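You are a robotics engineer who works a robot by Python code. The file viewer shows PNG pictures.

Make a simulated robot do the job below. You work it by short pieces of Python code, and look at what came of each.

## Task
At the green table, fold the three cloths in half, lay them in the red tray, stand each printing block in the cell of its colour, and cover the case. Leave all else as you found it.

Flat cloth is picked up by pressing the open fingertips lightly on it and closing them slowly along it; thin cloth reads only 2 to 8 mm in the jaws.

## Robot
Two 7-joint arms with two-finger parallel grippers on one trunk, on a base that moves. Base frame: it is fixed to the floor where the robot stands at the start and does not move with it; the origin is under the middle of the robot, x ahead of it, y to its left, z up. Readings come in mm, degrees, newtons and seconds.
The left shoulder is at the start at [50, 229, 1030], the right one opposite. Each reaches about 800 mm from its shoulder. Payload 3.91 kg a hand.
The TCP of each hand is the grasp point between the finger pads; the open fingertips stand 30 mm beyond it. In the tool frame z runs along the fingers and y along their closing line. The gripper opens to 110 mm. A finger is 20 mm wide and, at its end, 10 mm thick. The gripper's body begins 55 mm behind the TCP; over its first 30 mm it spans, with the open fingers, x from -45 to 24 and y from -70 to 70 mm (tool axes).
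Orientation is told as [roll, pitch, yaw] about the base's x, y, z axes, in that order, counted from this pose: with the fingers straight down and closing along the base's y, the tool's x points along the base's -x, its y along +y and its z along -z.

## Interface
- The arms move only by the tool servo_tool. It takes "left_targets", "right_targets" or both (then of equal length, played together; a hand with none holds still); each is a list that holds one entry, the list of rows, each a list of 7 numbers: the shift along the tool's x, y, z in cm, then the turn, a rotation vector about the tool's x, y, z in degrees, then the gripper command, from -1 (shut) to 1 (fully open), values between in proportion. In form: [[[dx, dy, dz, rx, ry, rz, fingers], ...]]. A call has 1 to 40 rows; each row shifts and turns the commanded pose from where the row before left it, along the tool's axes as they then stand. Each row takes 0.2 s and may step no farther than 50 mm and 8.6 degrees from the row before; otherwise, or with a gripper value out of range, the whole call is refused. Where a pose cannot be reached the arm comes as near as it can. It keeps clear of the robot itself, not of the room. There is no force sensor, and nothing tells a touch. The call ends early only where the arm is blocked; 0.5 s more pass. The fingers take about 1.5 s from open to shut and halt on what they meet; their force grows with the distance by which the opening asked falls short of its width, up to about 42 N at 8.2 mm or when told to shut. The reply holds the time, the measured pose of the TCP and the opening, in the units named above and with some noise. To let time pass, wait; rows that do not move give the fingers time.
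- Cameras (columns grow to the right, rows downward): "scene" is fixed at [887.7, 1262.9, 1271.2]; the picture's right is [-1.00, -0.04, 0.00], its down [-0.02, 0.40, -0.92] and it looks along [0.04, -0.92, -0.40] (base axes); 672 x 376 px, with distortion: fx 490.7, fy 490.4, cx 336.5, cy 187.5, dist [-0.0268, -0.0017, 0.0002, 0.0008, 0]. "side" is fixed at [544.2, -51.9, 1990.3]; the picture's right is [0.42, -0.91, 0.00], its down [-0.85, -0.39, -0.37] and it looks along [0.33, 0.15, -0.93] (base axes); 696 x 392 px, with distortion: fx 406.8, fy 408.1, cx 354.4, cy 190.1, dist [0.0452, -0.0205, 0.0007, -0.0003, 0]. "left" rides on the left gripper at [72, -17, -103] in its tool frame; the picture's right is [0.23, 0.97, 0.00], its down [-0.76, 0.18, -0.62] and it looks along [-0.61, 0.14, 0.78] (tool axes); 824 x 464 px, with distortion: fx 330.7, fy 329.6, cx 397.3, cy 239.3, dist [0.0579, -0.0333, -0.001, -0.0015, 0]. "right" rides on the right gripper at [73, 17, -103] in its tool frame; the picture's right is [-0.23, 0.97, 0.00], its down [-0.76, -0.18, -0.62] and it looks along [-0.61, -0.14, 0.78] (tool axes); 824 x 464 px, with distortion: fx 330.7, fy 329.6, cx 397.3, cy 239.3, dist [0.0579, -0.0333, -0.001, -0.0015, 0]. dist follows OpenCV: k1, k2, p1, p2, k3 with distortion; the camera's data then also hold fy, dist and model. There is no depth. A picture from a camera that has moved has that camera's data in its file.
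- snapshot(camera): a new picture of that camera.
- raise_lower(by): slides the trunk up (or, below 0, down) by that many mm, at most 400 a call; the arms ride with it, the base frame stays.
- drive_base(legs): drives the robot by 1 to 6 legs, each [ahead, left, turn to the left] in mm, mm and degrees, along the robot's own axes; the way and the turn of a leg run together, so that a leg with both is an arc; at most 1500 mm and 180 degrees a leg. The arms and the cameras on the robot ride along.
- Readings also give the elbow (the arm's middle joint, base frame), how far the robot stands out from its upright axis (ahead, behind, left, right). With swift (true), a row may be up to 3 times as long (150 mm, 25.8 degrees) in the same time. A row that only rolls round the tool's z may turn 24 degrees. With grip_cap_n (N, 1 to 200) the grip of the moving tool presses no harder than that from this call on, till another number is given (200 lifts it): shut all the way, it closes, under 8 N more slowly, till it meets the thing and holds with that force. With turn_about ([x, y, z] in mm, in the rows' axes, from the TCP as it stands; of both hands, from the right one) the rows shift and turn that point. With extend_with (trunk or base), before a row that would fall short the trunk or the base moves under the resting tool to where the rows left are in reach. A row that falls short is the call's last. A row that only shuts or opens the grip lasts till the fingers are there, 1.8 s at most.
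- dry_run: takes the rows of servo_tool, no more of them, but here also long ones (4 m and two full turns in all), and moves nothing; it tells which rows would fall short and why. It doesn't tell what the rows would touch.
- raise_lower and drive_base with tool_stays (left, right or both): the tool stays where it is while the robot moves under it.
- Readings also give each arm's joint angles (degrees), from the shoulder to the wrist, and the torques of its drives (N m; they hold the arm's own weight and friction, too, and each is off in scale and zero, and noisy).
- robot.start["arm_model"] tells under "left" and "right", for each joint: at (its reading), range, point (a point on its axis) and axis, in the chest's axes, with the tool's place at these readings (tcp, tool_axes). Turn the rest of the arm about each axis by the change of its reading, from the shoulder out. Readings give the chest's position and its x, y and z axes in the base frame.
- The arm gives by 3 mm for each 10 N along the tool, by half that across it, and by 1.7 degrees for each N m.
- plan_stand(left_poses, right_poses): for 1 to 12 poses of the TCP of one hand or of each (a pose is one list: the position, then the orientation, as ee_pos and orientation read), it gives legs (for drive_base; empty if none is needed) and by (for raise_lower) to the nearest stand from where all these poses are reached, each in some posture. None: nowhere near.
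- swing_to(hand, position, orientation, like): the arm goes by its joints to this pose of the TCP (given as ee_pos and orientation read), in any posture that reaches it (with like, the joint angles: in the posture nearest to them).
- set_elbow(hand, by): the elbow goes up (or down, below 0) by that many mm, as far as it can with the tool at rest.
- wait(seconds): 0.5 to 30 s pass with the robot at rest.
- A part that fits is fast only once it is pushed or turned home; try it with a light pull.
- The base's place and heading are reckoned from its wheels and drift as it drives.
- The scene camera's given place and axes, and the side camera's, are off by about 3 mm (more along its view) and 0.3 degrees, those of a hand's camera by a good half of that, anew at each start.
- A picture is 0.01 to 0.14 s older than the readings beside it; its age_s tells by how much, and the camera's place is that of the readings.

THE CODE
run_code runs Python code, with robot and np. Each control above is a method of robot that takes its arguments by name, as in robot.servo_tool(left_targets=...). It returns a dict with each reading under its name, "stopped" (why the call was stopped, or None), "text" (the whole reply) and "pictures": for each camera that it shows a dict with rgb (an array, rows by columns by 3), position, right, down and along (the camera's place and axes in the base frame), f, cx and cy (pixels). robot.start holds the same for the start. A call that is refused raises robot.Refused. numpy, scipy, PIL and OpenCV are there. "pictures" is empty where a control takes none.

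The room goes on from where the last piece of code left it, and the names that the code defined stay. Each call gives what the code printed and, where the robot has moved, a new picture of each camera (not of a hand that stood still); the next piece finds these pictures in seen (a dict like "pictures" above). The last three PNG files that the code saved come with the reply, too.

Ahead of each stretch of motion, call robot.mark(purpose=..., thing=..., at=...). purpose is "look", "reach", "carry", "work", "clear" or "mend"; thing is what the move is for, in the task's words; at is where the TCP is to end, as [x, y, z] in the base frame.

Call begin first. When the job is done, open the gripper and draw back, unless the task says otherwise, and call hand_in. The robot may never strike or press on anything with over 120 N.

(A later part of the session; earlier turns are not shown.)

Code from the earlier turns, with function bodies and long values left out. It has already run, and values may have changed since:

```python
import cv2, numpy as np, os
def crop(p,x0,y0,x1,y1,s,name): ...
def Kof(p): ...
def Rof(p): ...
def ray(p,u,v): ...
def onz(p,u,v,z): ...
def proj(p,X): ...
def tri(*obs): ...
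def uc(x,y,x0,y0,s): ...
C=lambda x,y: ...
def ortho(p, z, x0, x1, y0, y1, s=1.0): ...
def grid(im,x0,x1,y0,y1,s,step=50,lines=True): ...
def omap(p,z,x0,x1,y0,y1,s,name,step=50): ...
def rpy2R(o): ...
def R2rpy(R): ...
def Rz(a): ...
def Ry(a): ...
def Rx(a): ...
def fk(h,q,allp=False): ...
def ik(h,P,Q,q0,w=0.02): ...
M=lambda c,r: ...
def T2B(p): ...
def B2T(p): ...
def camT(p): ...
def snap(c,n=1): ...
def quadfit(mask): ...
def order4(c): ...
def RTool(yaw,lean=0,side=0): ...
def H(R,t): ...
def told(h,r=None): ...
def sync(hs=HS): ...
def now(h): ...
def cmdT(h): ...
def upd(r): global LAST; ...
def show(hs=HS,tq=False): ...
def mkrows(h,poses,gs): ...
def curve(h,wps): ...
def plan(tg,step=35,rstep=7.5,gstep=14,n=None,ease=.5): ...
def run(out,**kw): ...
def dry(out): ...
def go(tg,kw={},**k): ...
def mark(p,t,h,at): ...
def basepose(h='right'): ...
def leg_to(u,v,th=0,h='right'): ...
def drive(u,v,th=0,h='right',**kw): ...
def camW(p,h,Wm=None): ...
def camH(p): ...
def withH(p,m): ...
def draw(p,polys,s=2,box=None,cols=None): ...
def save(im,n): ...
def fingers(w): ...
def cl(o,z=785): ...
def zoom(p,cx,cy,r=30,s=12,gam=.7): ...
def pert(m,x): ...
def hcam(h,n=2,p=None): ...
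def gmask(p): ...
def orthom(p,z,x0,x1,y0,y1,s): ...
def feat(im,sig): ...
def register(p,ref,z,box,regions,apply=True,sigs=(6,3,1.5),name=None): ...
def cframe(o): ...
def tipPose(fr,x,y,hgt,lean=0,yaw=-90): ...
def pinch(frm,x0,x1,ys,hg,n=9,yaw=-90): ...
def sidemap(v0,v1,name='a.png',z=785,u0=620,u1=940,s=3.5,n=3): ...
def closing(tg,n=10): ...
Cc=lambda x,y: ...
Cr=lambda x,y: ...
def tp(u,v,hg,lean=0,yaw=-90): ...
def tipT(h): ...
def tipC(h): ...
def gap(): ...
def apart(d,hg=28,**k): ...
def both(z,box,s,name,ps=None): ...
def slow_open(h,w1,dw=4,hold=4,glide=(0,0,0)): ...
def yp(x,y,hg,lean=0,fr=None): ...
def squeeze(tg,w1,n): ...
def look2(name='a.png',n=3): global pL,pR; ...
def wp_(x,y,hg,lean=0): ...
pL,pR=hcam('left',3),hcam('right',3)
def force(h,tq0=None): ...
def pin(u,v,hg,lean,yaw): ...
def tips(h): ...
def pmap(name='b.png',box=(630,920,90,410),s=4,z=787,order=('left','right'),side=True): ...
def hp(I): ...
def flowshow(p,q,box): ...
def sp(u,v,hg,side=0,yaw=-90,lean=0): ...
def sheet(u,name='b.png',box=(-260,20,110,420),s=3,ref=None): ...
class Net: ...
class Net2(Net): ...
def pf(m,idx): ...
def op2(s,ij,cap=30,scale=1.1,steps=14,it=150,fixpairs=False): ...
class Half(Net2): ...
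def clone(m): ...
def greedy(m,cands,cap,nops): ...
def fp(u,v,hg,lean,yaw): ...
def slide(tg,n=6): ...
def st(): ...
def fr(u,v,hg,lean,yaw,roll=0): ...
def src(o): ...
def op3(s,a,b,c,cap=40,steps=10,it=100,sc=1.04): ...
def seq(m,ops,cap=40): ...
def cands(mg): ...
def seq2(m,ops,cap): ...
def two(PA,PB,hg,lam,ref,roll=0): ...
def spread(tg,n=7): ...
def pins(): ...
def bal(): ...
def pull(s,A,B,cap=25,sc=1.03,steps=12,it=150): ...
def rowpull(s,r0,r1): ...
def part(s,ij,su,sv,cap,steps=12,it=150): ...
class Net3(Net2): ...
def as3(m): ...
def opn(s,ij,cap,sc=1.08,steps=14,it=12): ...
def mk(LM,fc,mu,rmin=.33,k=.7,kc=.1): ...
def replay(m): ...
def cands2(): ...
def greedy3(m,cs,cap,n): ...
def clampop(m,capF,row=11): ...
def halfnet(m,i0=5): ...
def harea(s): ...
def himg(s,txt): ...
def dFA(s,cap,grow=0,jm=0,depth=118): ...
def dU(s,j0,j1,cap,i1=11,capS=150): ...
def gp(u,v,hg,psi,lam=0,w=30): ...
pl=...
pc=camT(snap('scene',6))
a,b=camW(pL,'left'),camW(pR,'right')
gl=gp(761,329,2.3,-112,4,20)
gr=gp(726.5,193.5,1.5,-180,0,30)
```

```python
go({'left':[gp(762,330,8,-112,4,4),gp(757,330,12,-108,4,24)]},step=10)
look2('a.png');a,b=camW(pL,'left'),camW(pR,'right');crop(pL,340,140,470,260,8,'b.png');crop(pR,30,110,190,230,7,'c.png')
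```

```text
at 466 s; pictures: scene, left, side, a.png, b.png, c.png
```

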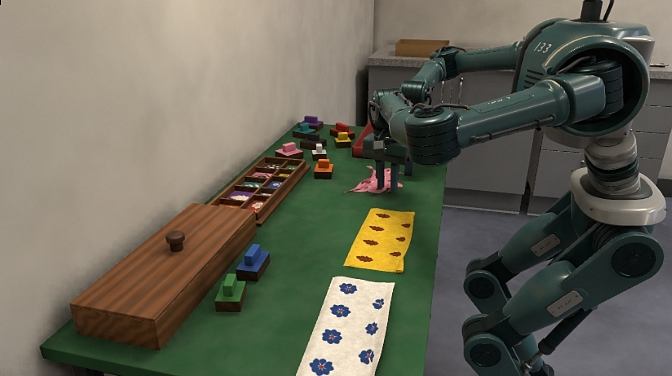

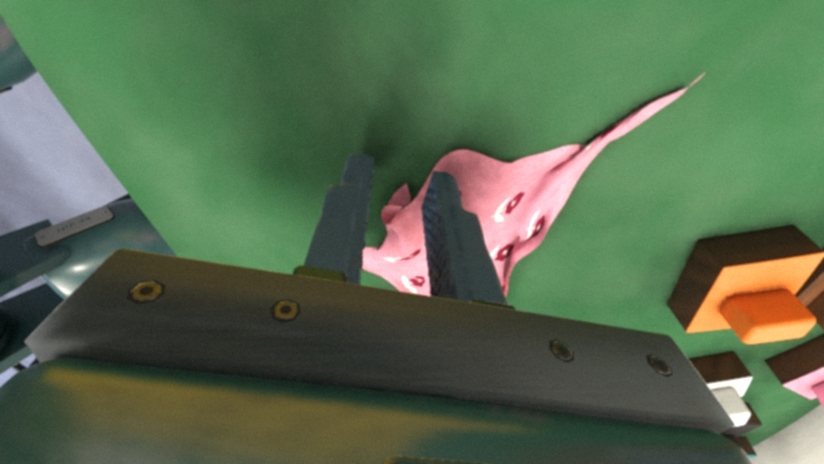

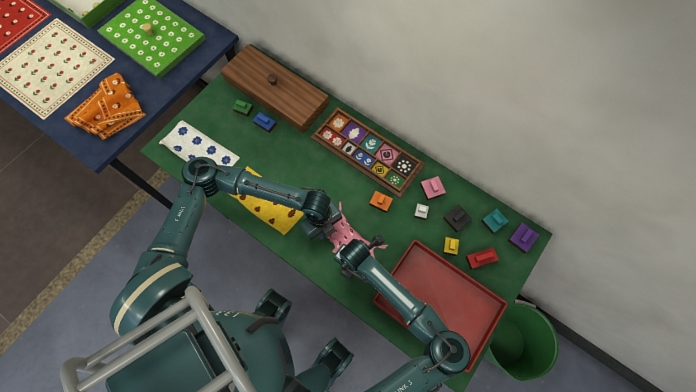

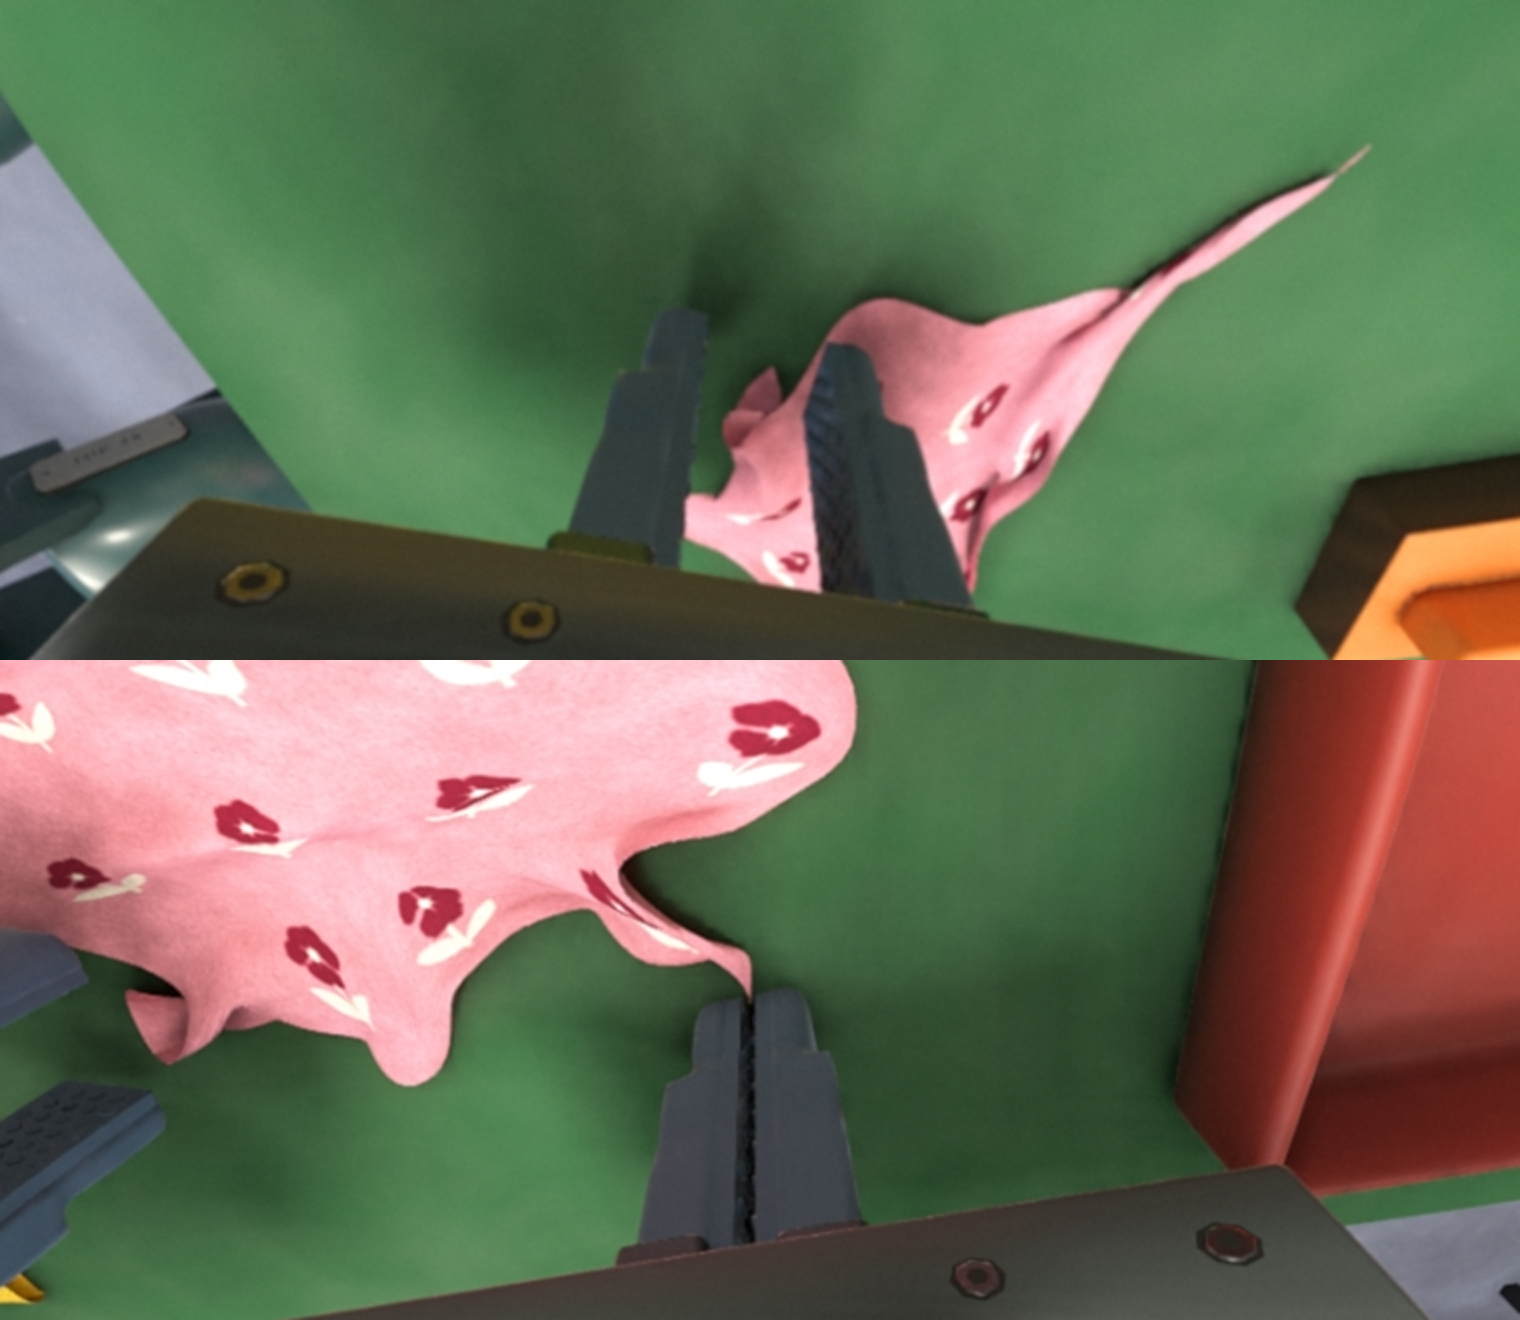

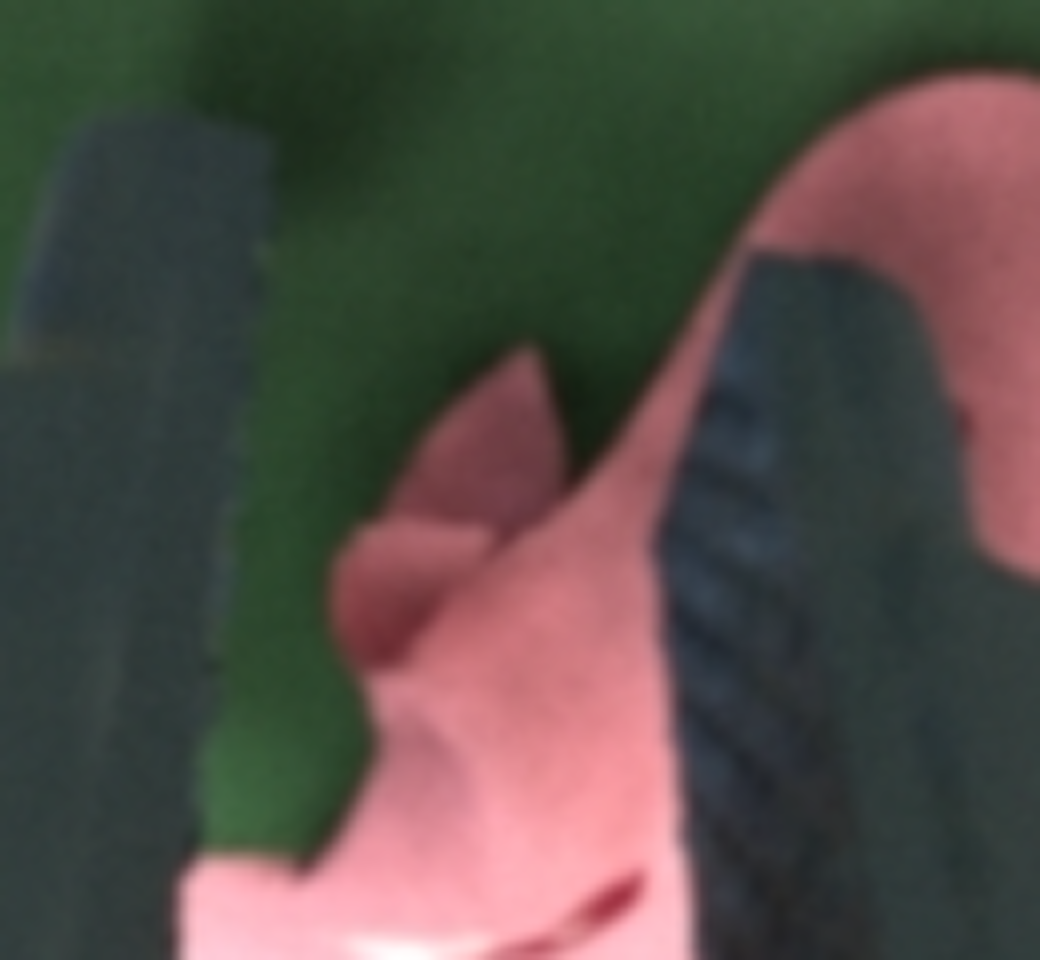

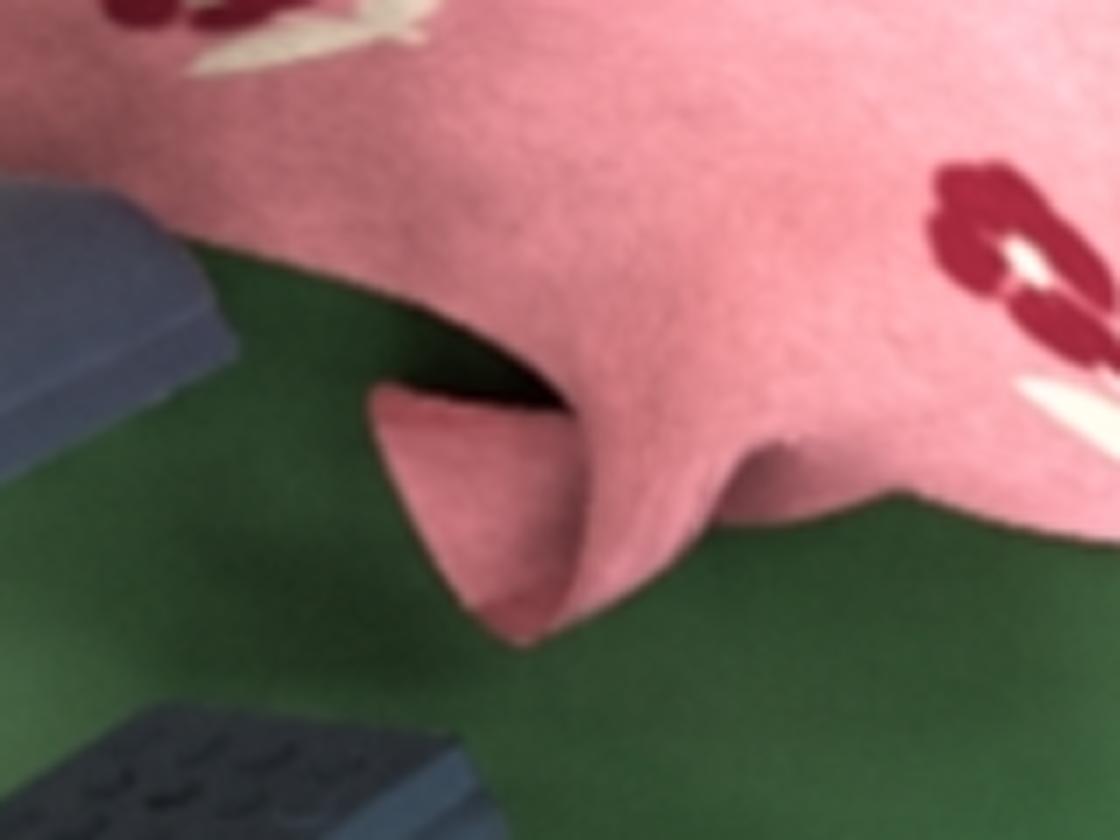

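```python
import time, inspect
look2('l2.png')
st()
```

```text
left T [758.1 332.9 827. ] rpy [   0.2   -4.  -107.8] lag [ 0.5  0.9 -0.6] w 24.4 q [ 76.1  31.9 -86.9 102.2  79.9 -85.  -37.1] elb [ 645.  622. 1030.] 
right T [726.2 194.6 817.2] rpy [   0.2    0.3 -179.9] lag [-0.3  1.1  0.7] w 1.6 q [  78.7   26.1  -93.2  106.6 -102.5   85.2   81.2] elb [ 660.  -97. 1037.] 
t 466.4 chest [ 329.3  250.2 1094.6]
F [ 0.4 -2.2  4.2] [ 1.4 -1.6 -4.3]
at 466 s; pictures: l2.png, a.png, b.png
```

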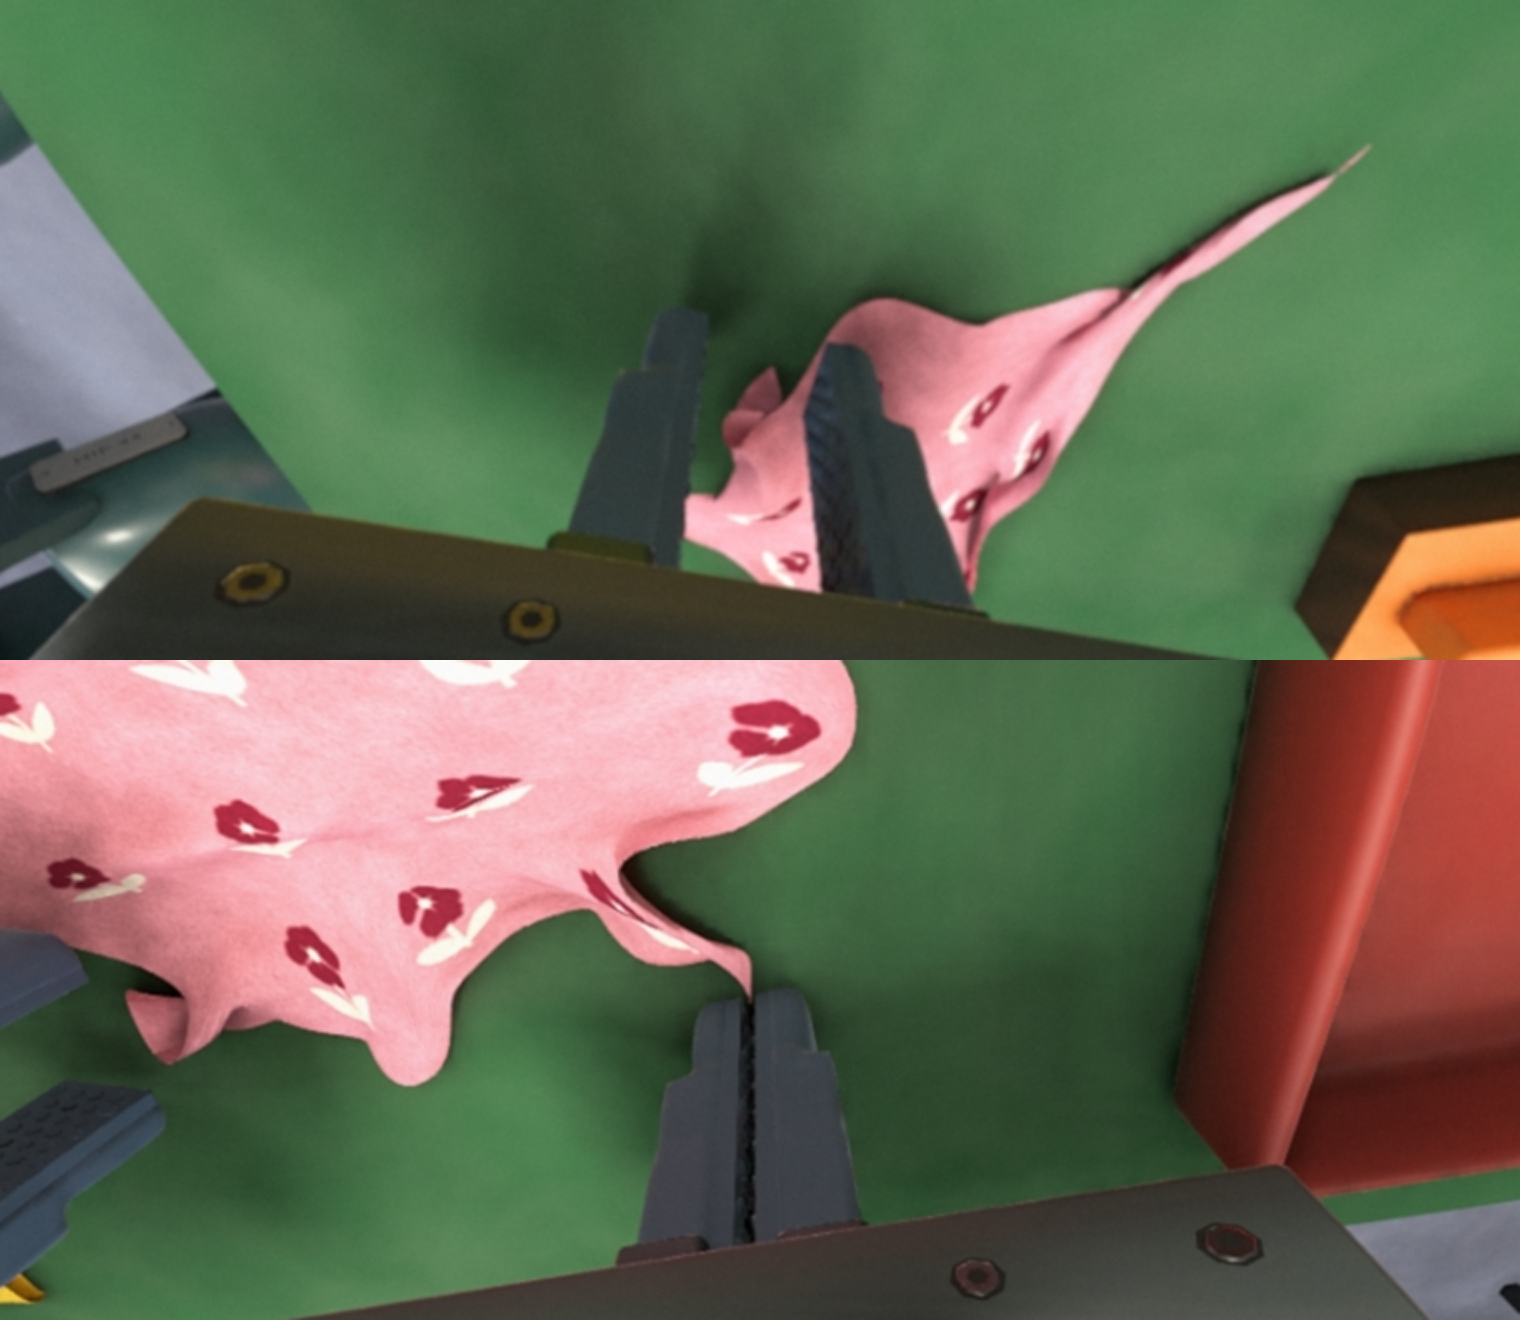

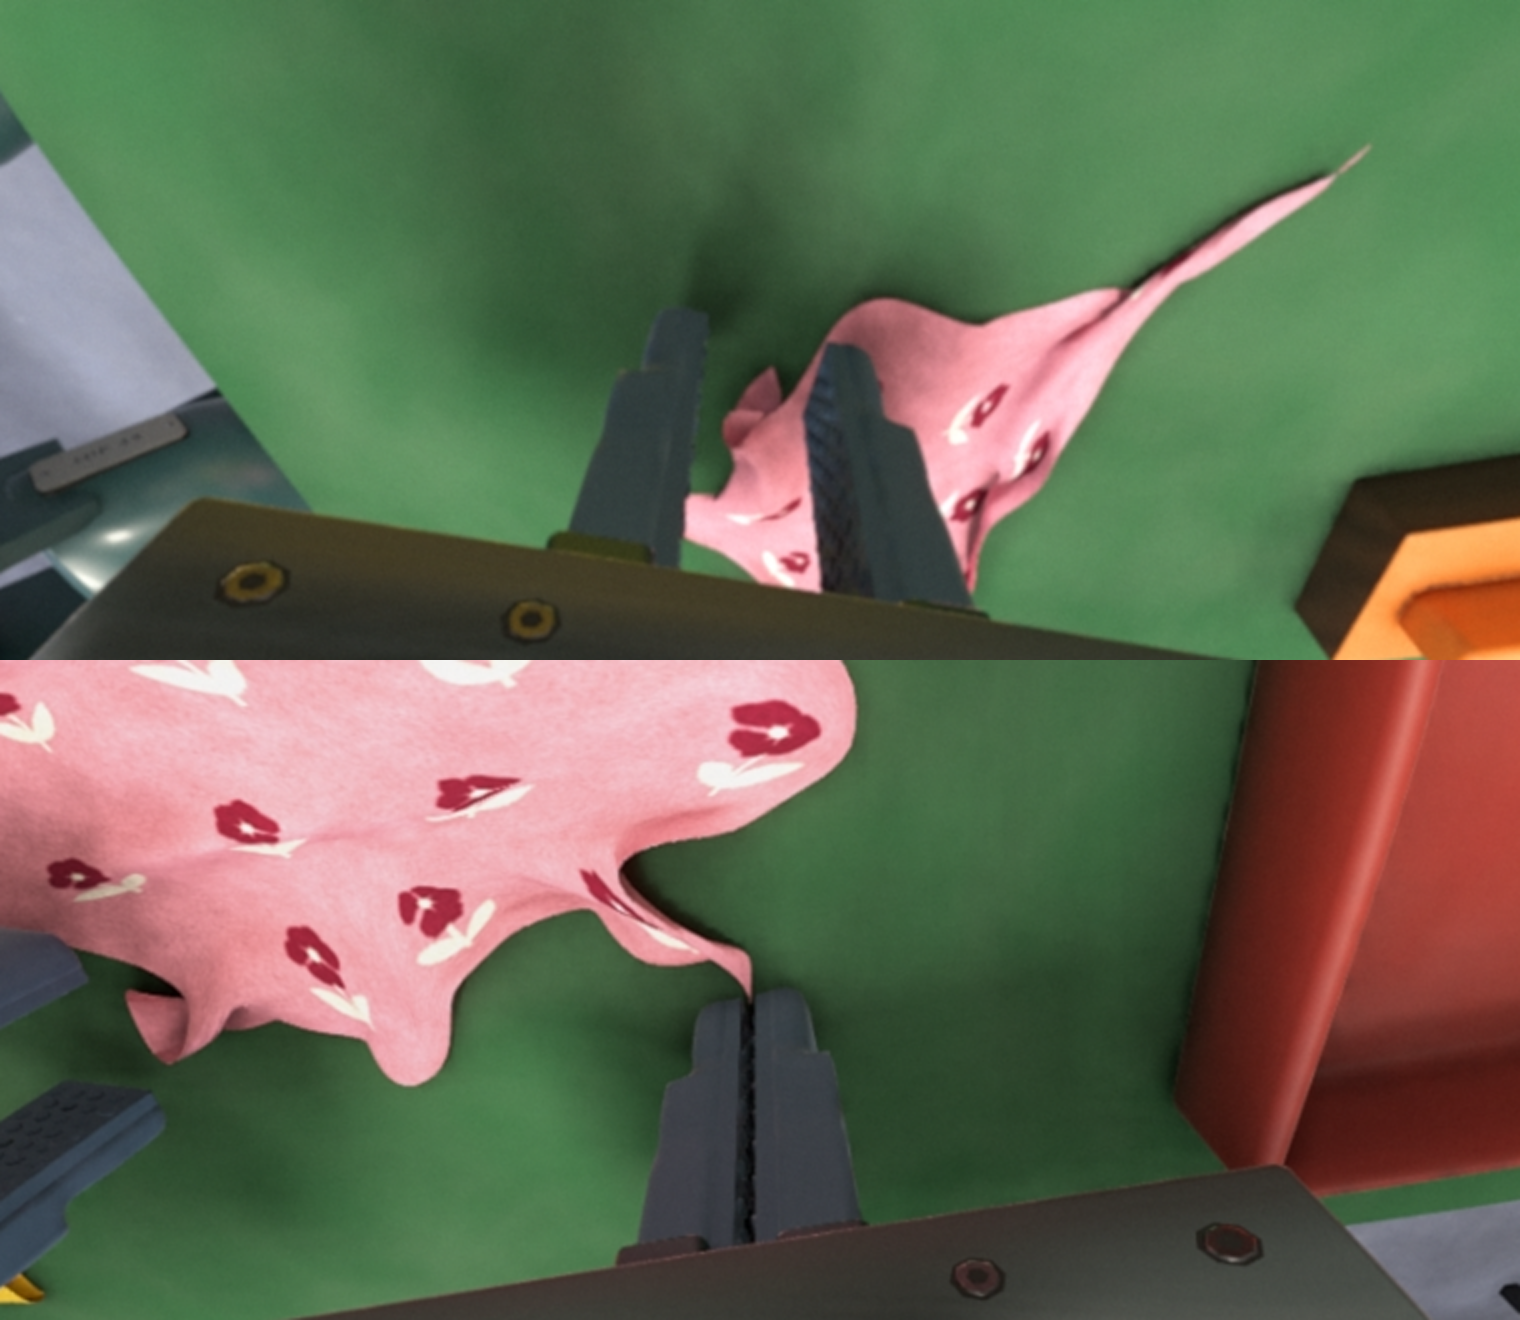

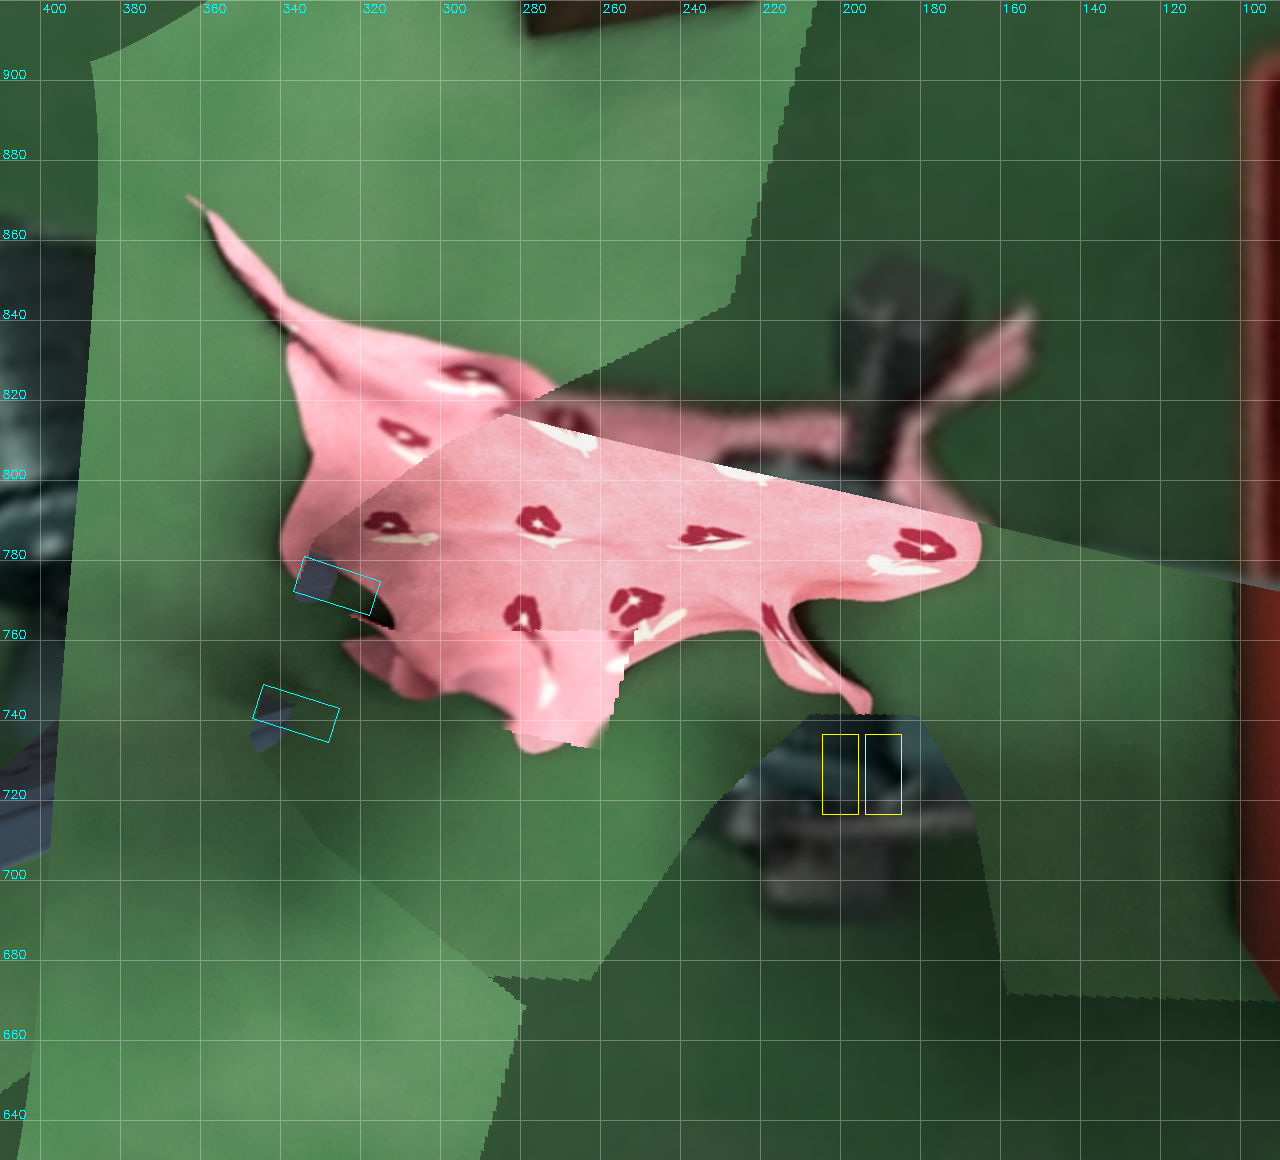

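```python
pL,pR=hcam('left',8),hcam('right',8)
a=cv2.resize(pL['rgb'][160:270,345:465],None,fx=7,fy=7,interpolation=cv2.INTER_CUBIC)
b=cv2.resize(pR['rgb'][125:235,60:180],None,fx=7,fy=7,interpolation=cv2.INTER_CUBIC)
save(np.hstack([a,b]),'c.png')
```

```text
at 466 s; pictures: c.png
```

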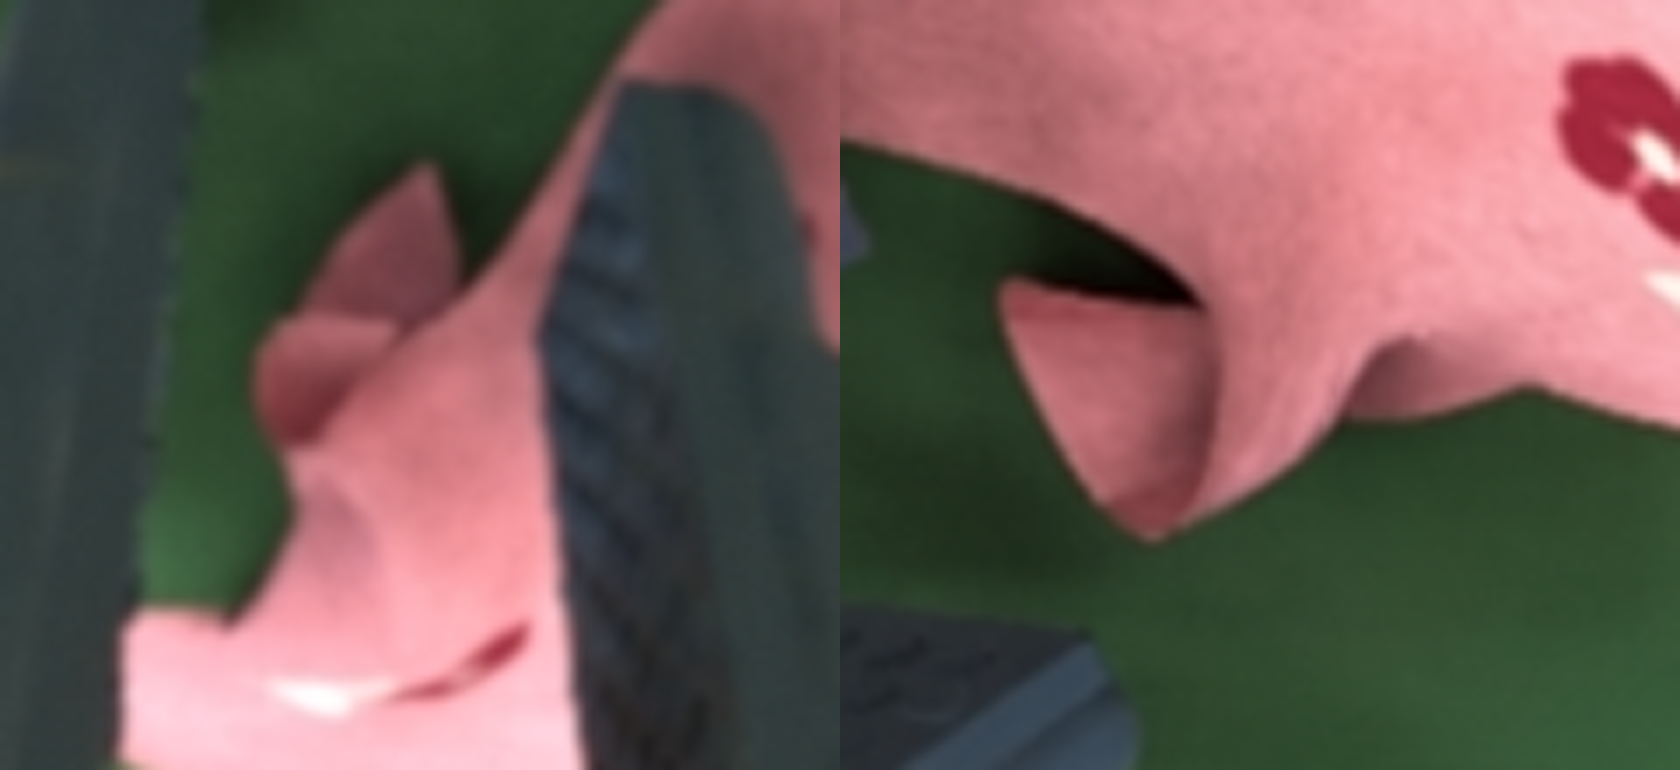

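```python
a=gp(750.7,321.1,11,-110,4,24);b=gp(750.7,321.1,1.9,-110,4,24)
mark('mend','pink cloth','left',b[0])
go({'left':[a,b]},step=10)
show(['left']);look2('a.png')
```

```text
left T [751.5 323.7 818.1] rpy [   0.2   -4.  -110.1] lag [0.1 0.6 0.6] w 24.4 q [ 75.1  30.6 -87.6 102.4  78.7 -84.4 -37.7] elb [ 647.  617. 1024.] 
t 467.2 chest [ 329.3  250.2 1094.7]
at 467 s; pictures: scene, left, side, a.png
```

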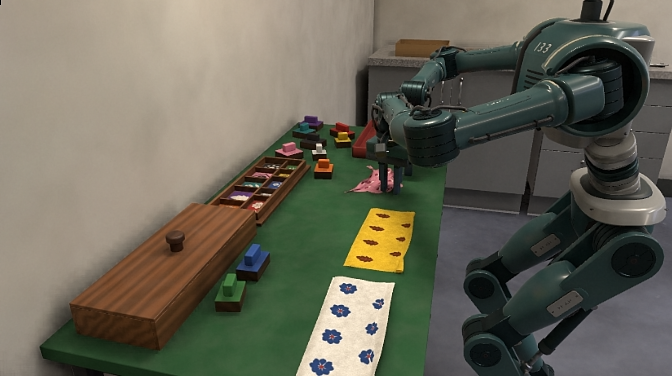

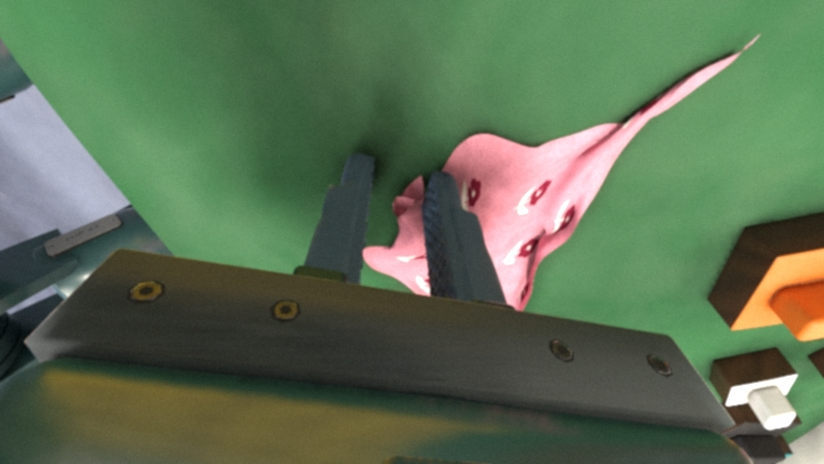

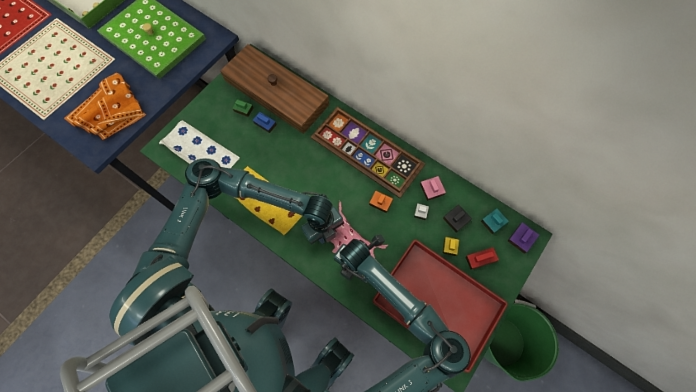

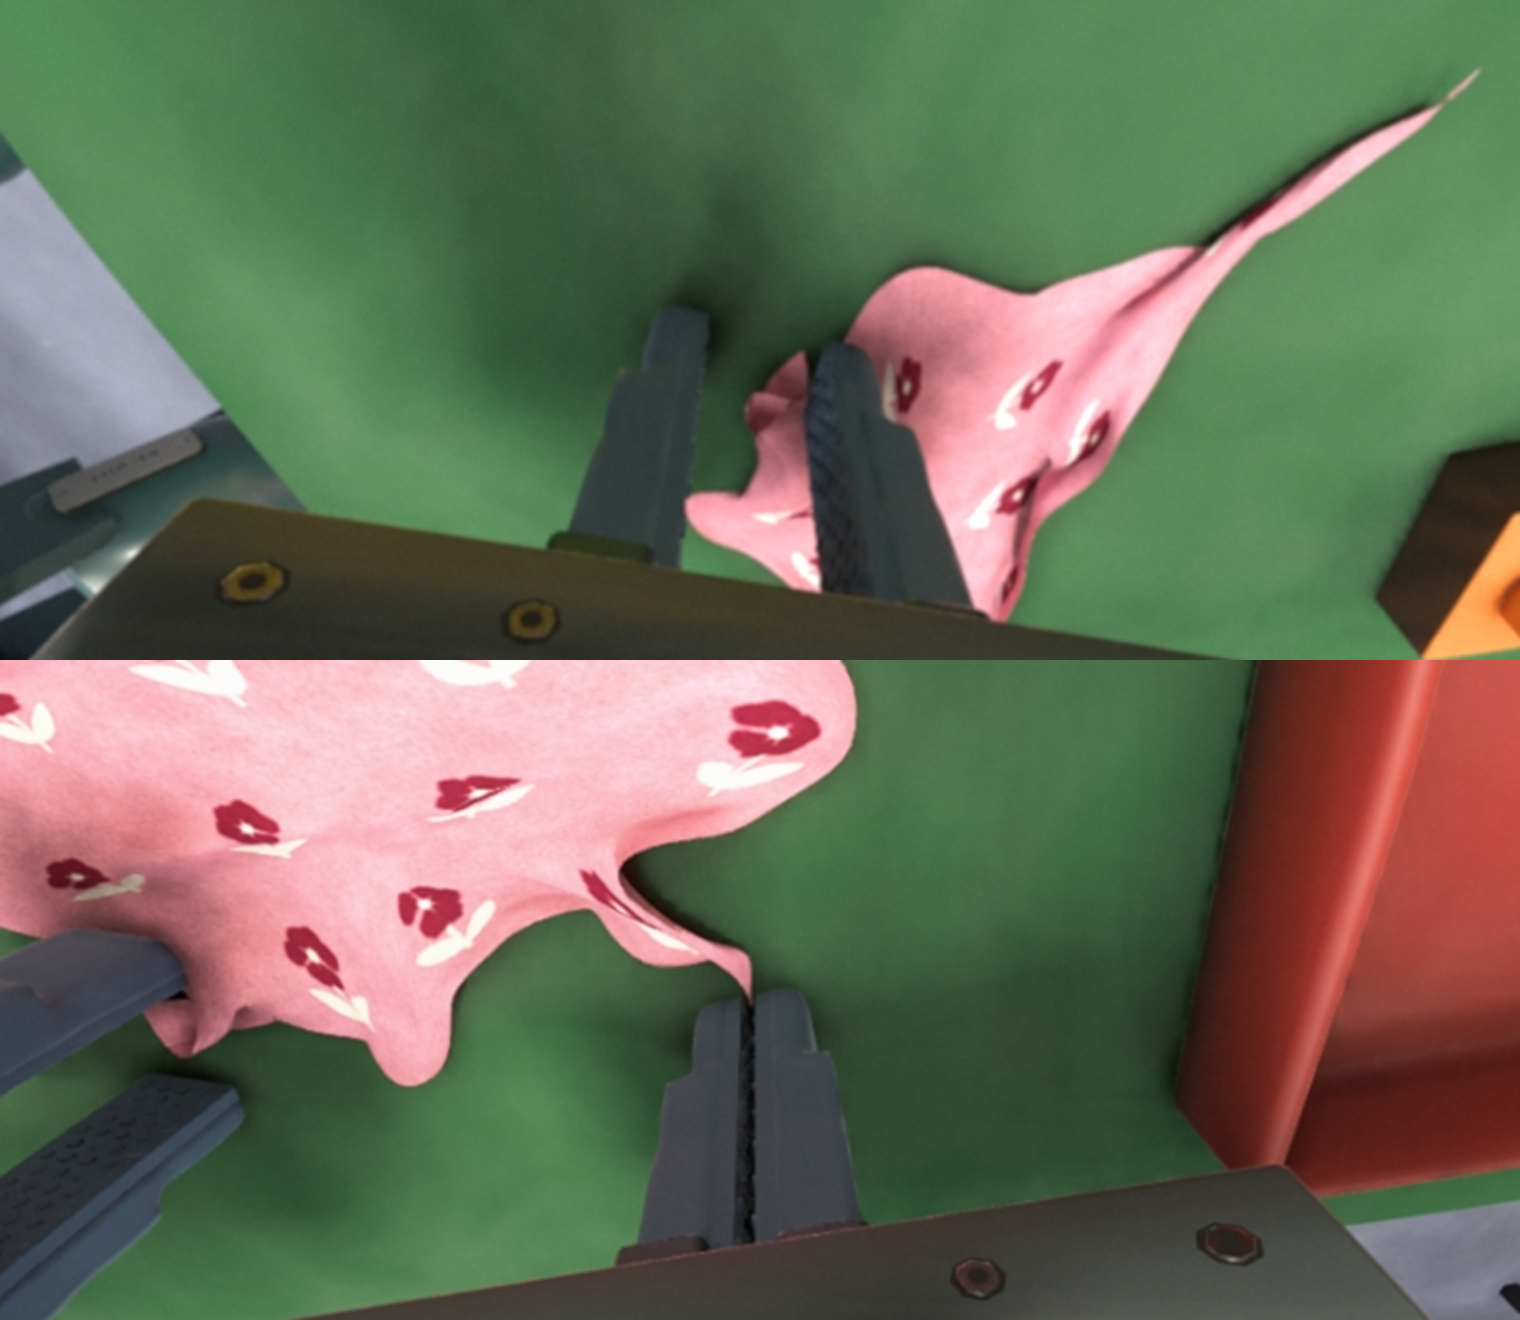

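```python
c=gp(759.0,316.5,1.9,-110,4,0)
closing({'left':c[:2]},n=7)
show();look2('a.png')
```

```text
left T [758.5 319.9 817.6] rpy [   0.2   -3.9 -110.2] lag [-1.3  1.4  0.1] w 1.6 q [ 75.3  29.5 -87.5 100.4  78.8 -84.4 -38.7] elb [ 650.  611. 1024.] 
right T [726.  194.7 817.3] rpy [   0.2    0.4 -179.9] lag [-0.5  1.2  0.8] w 1.6 q [  78.6   26.1  -93.2  106.6 -102.5   85.2   81.2] elb [ 660.  -97. 1037.] 
t 469.0 chest [ 329.   250.3 1094.6]
at 469 s; pictures: scene, left, side, a.png
```

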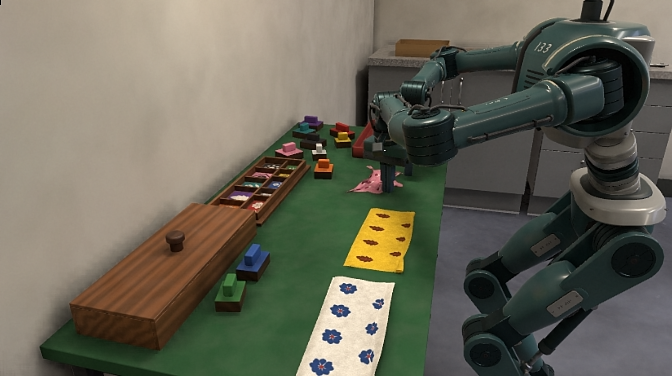

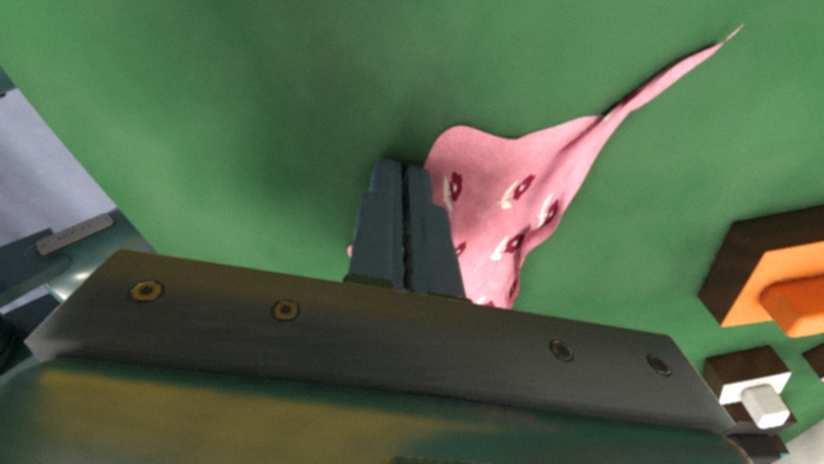

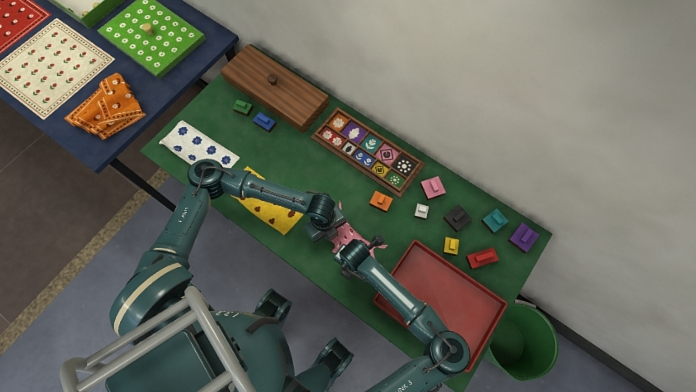

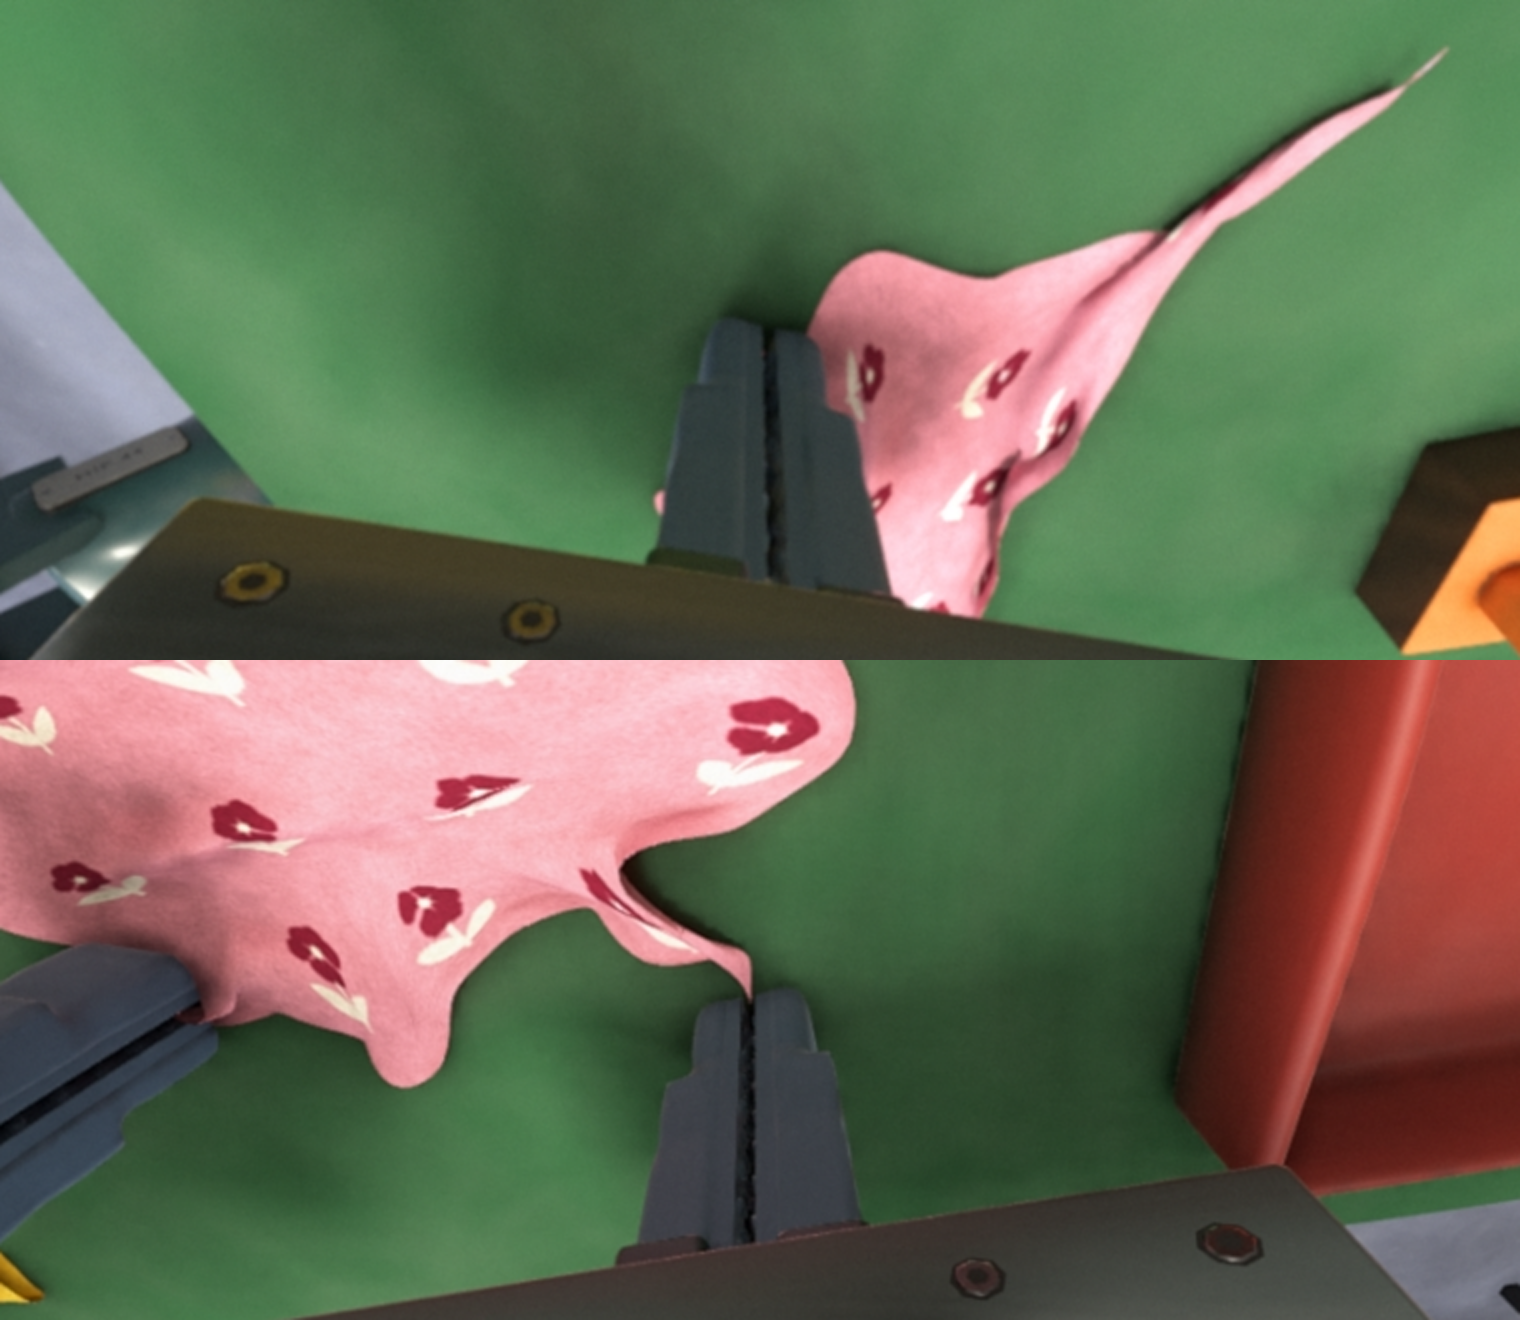

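```python
L=[gp(756,322,12,-106,3,0),gp(746,345,22,-98,1,0),gp(742,362,26,-90,0,0)]
R=[gp(728,188,10,-165,0,0),gp(736,160,20,-125,0,0),gp(742,142,26,-90,0,0)]
pl=plan({'left':L,'right':R},step=12);dry(pl)
mark('mend','pink cloth','right',R[-1][0]);run(pl);st()
```

```text
14 rows: every row is in reach
left T [741.9 362.5 840.6] rpy [  0.1  -0.2 -90.3] lag [-0.1  0.5 -0.4] w 1.6 q [ 76.7  36.4 -85.8 108.8  78.7 -89.7 -17.5] elb [ 634.  644. 1035.] 
right T [741.7 143.  841.4] rpy [  0.   0. -90.] lag [-0.3  1.   0.4] w 1.6 q [ 85.1  34.7 -95.8 108.8 -96.6  83.2 -15.2] elb [ 644. -139. 1069.] 
t 472.4 chest [ 329.2  250.4 1094.1]
F [-0.7 -1.2  4.2] [ 2.4 -2.2 -2.3]
at 472 s; pictures: scene, right, left, side, a.png, b.png
```

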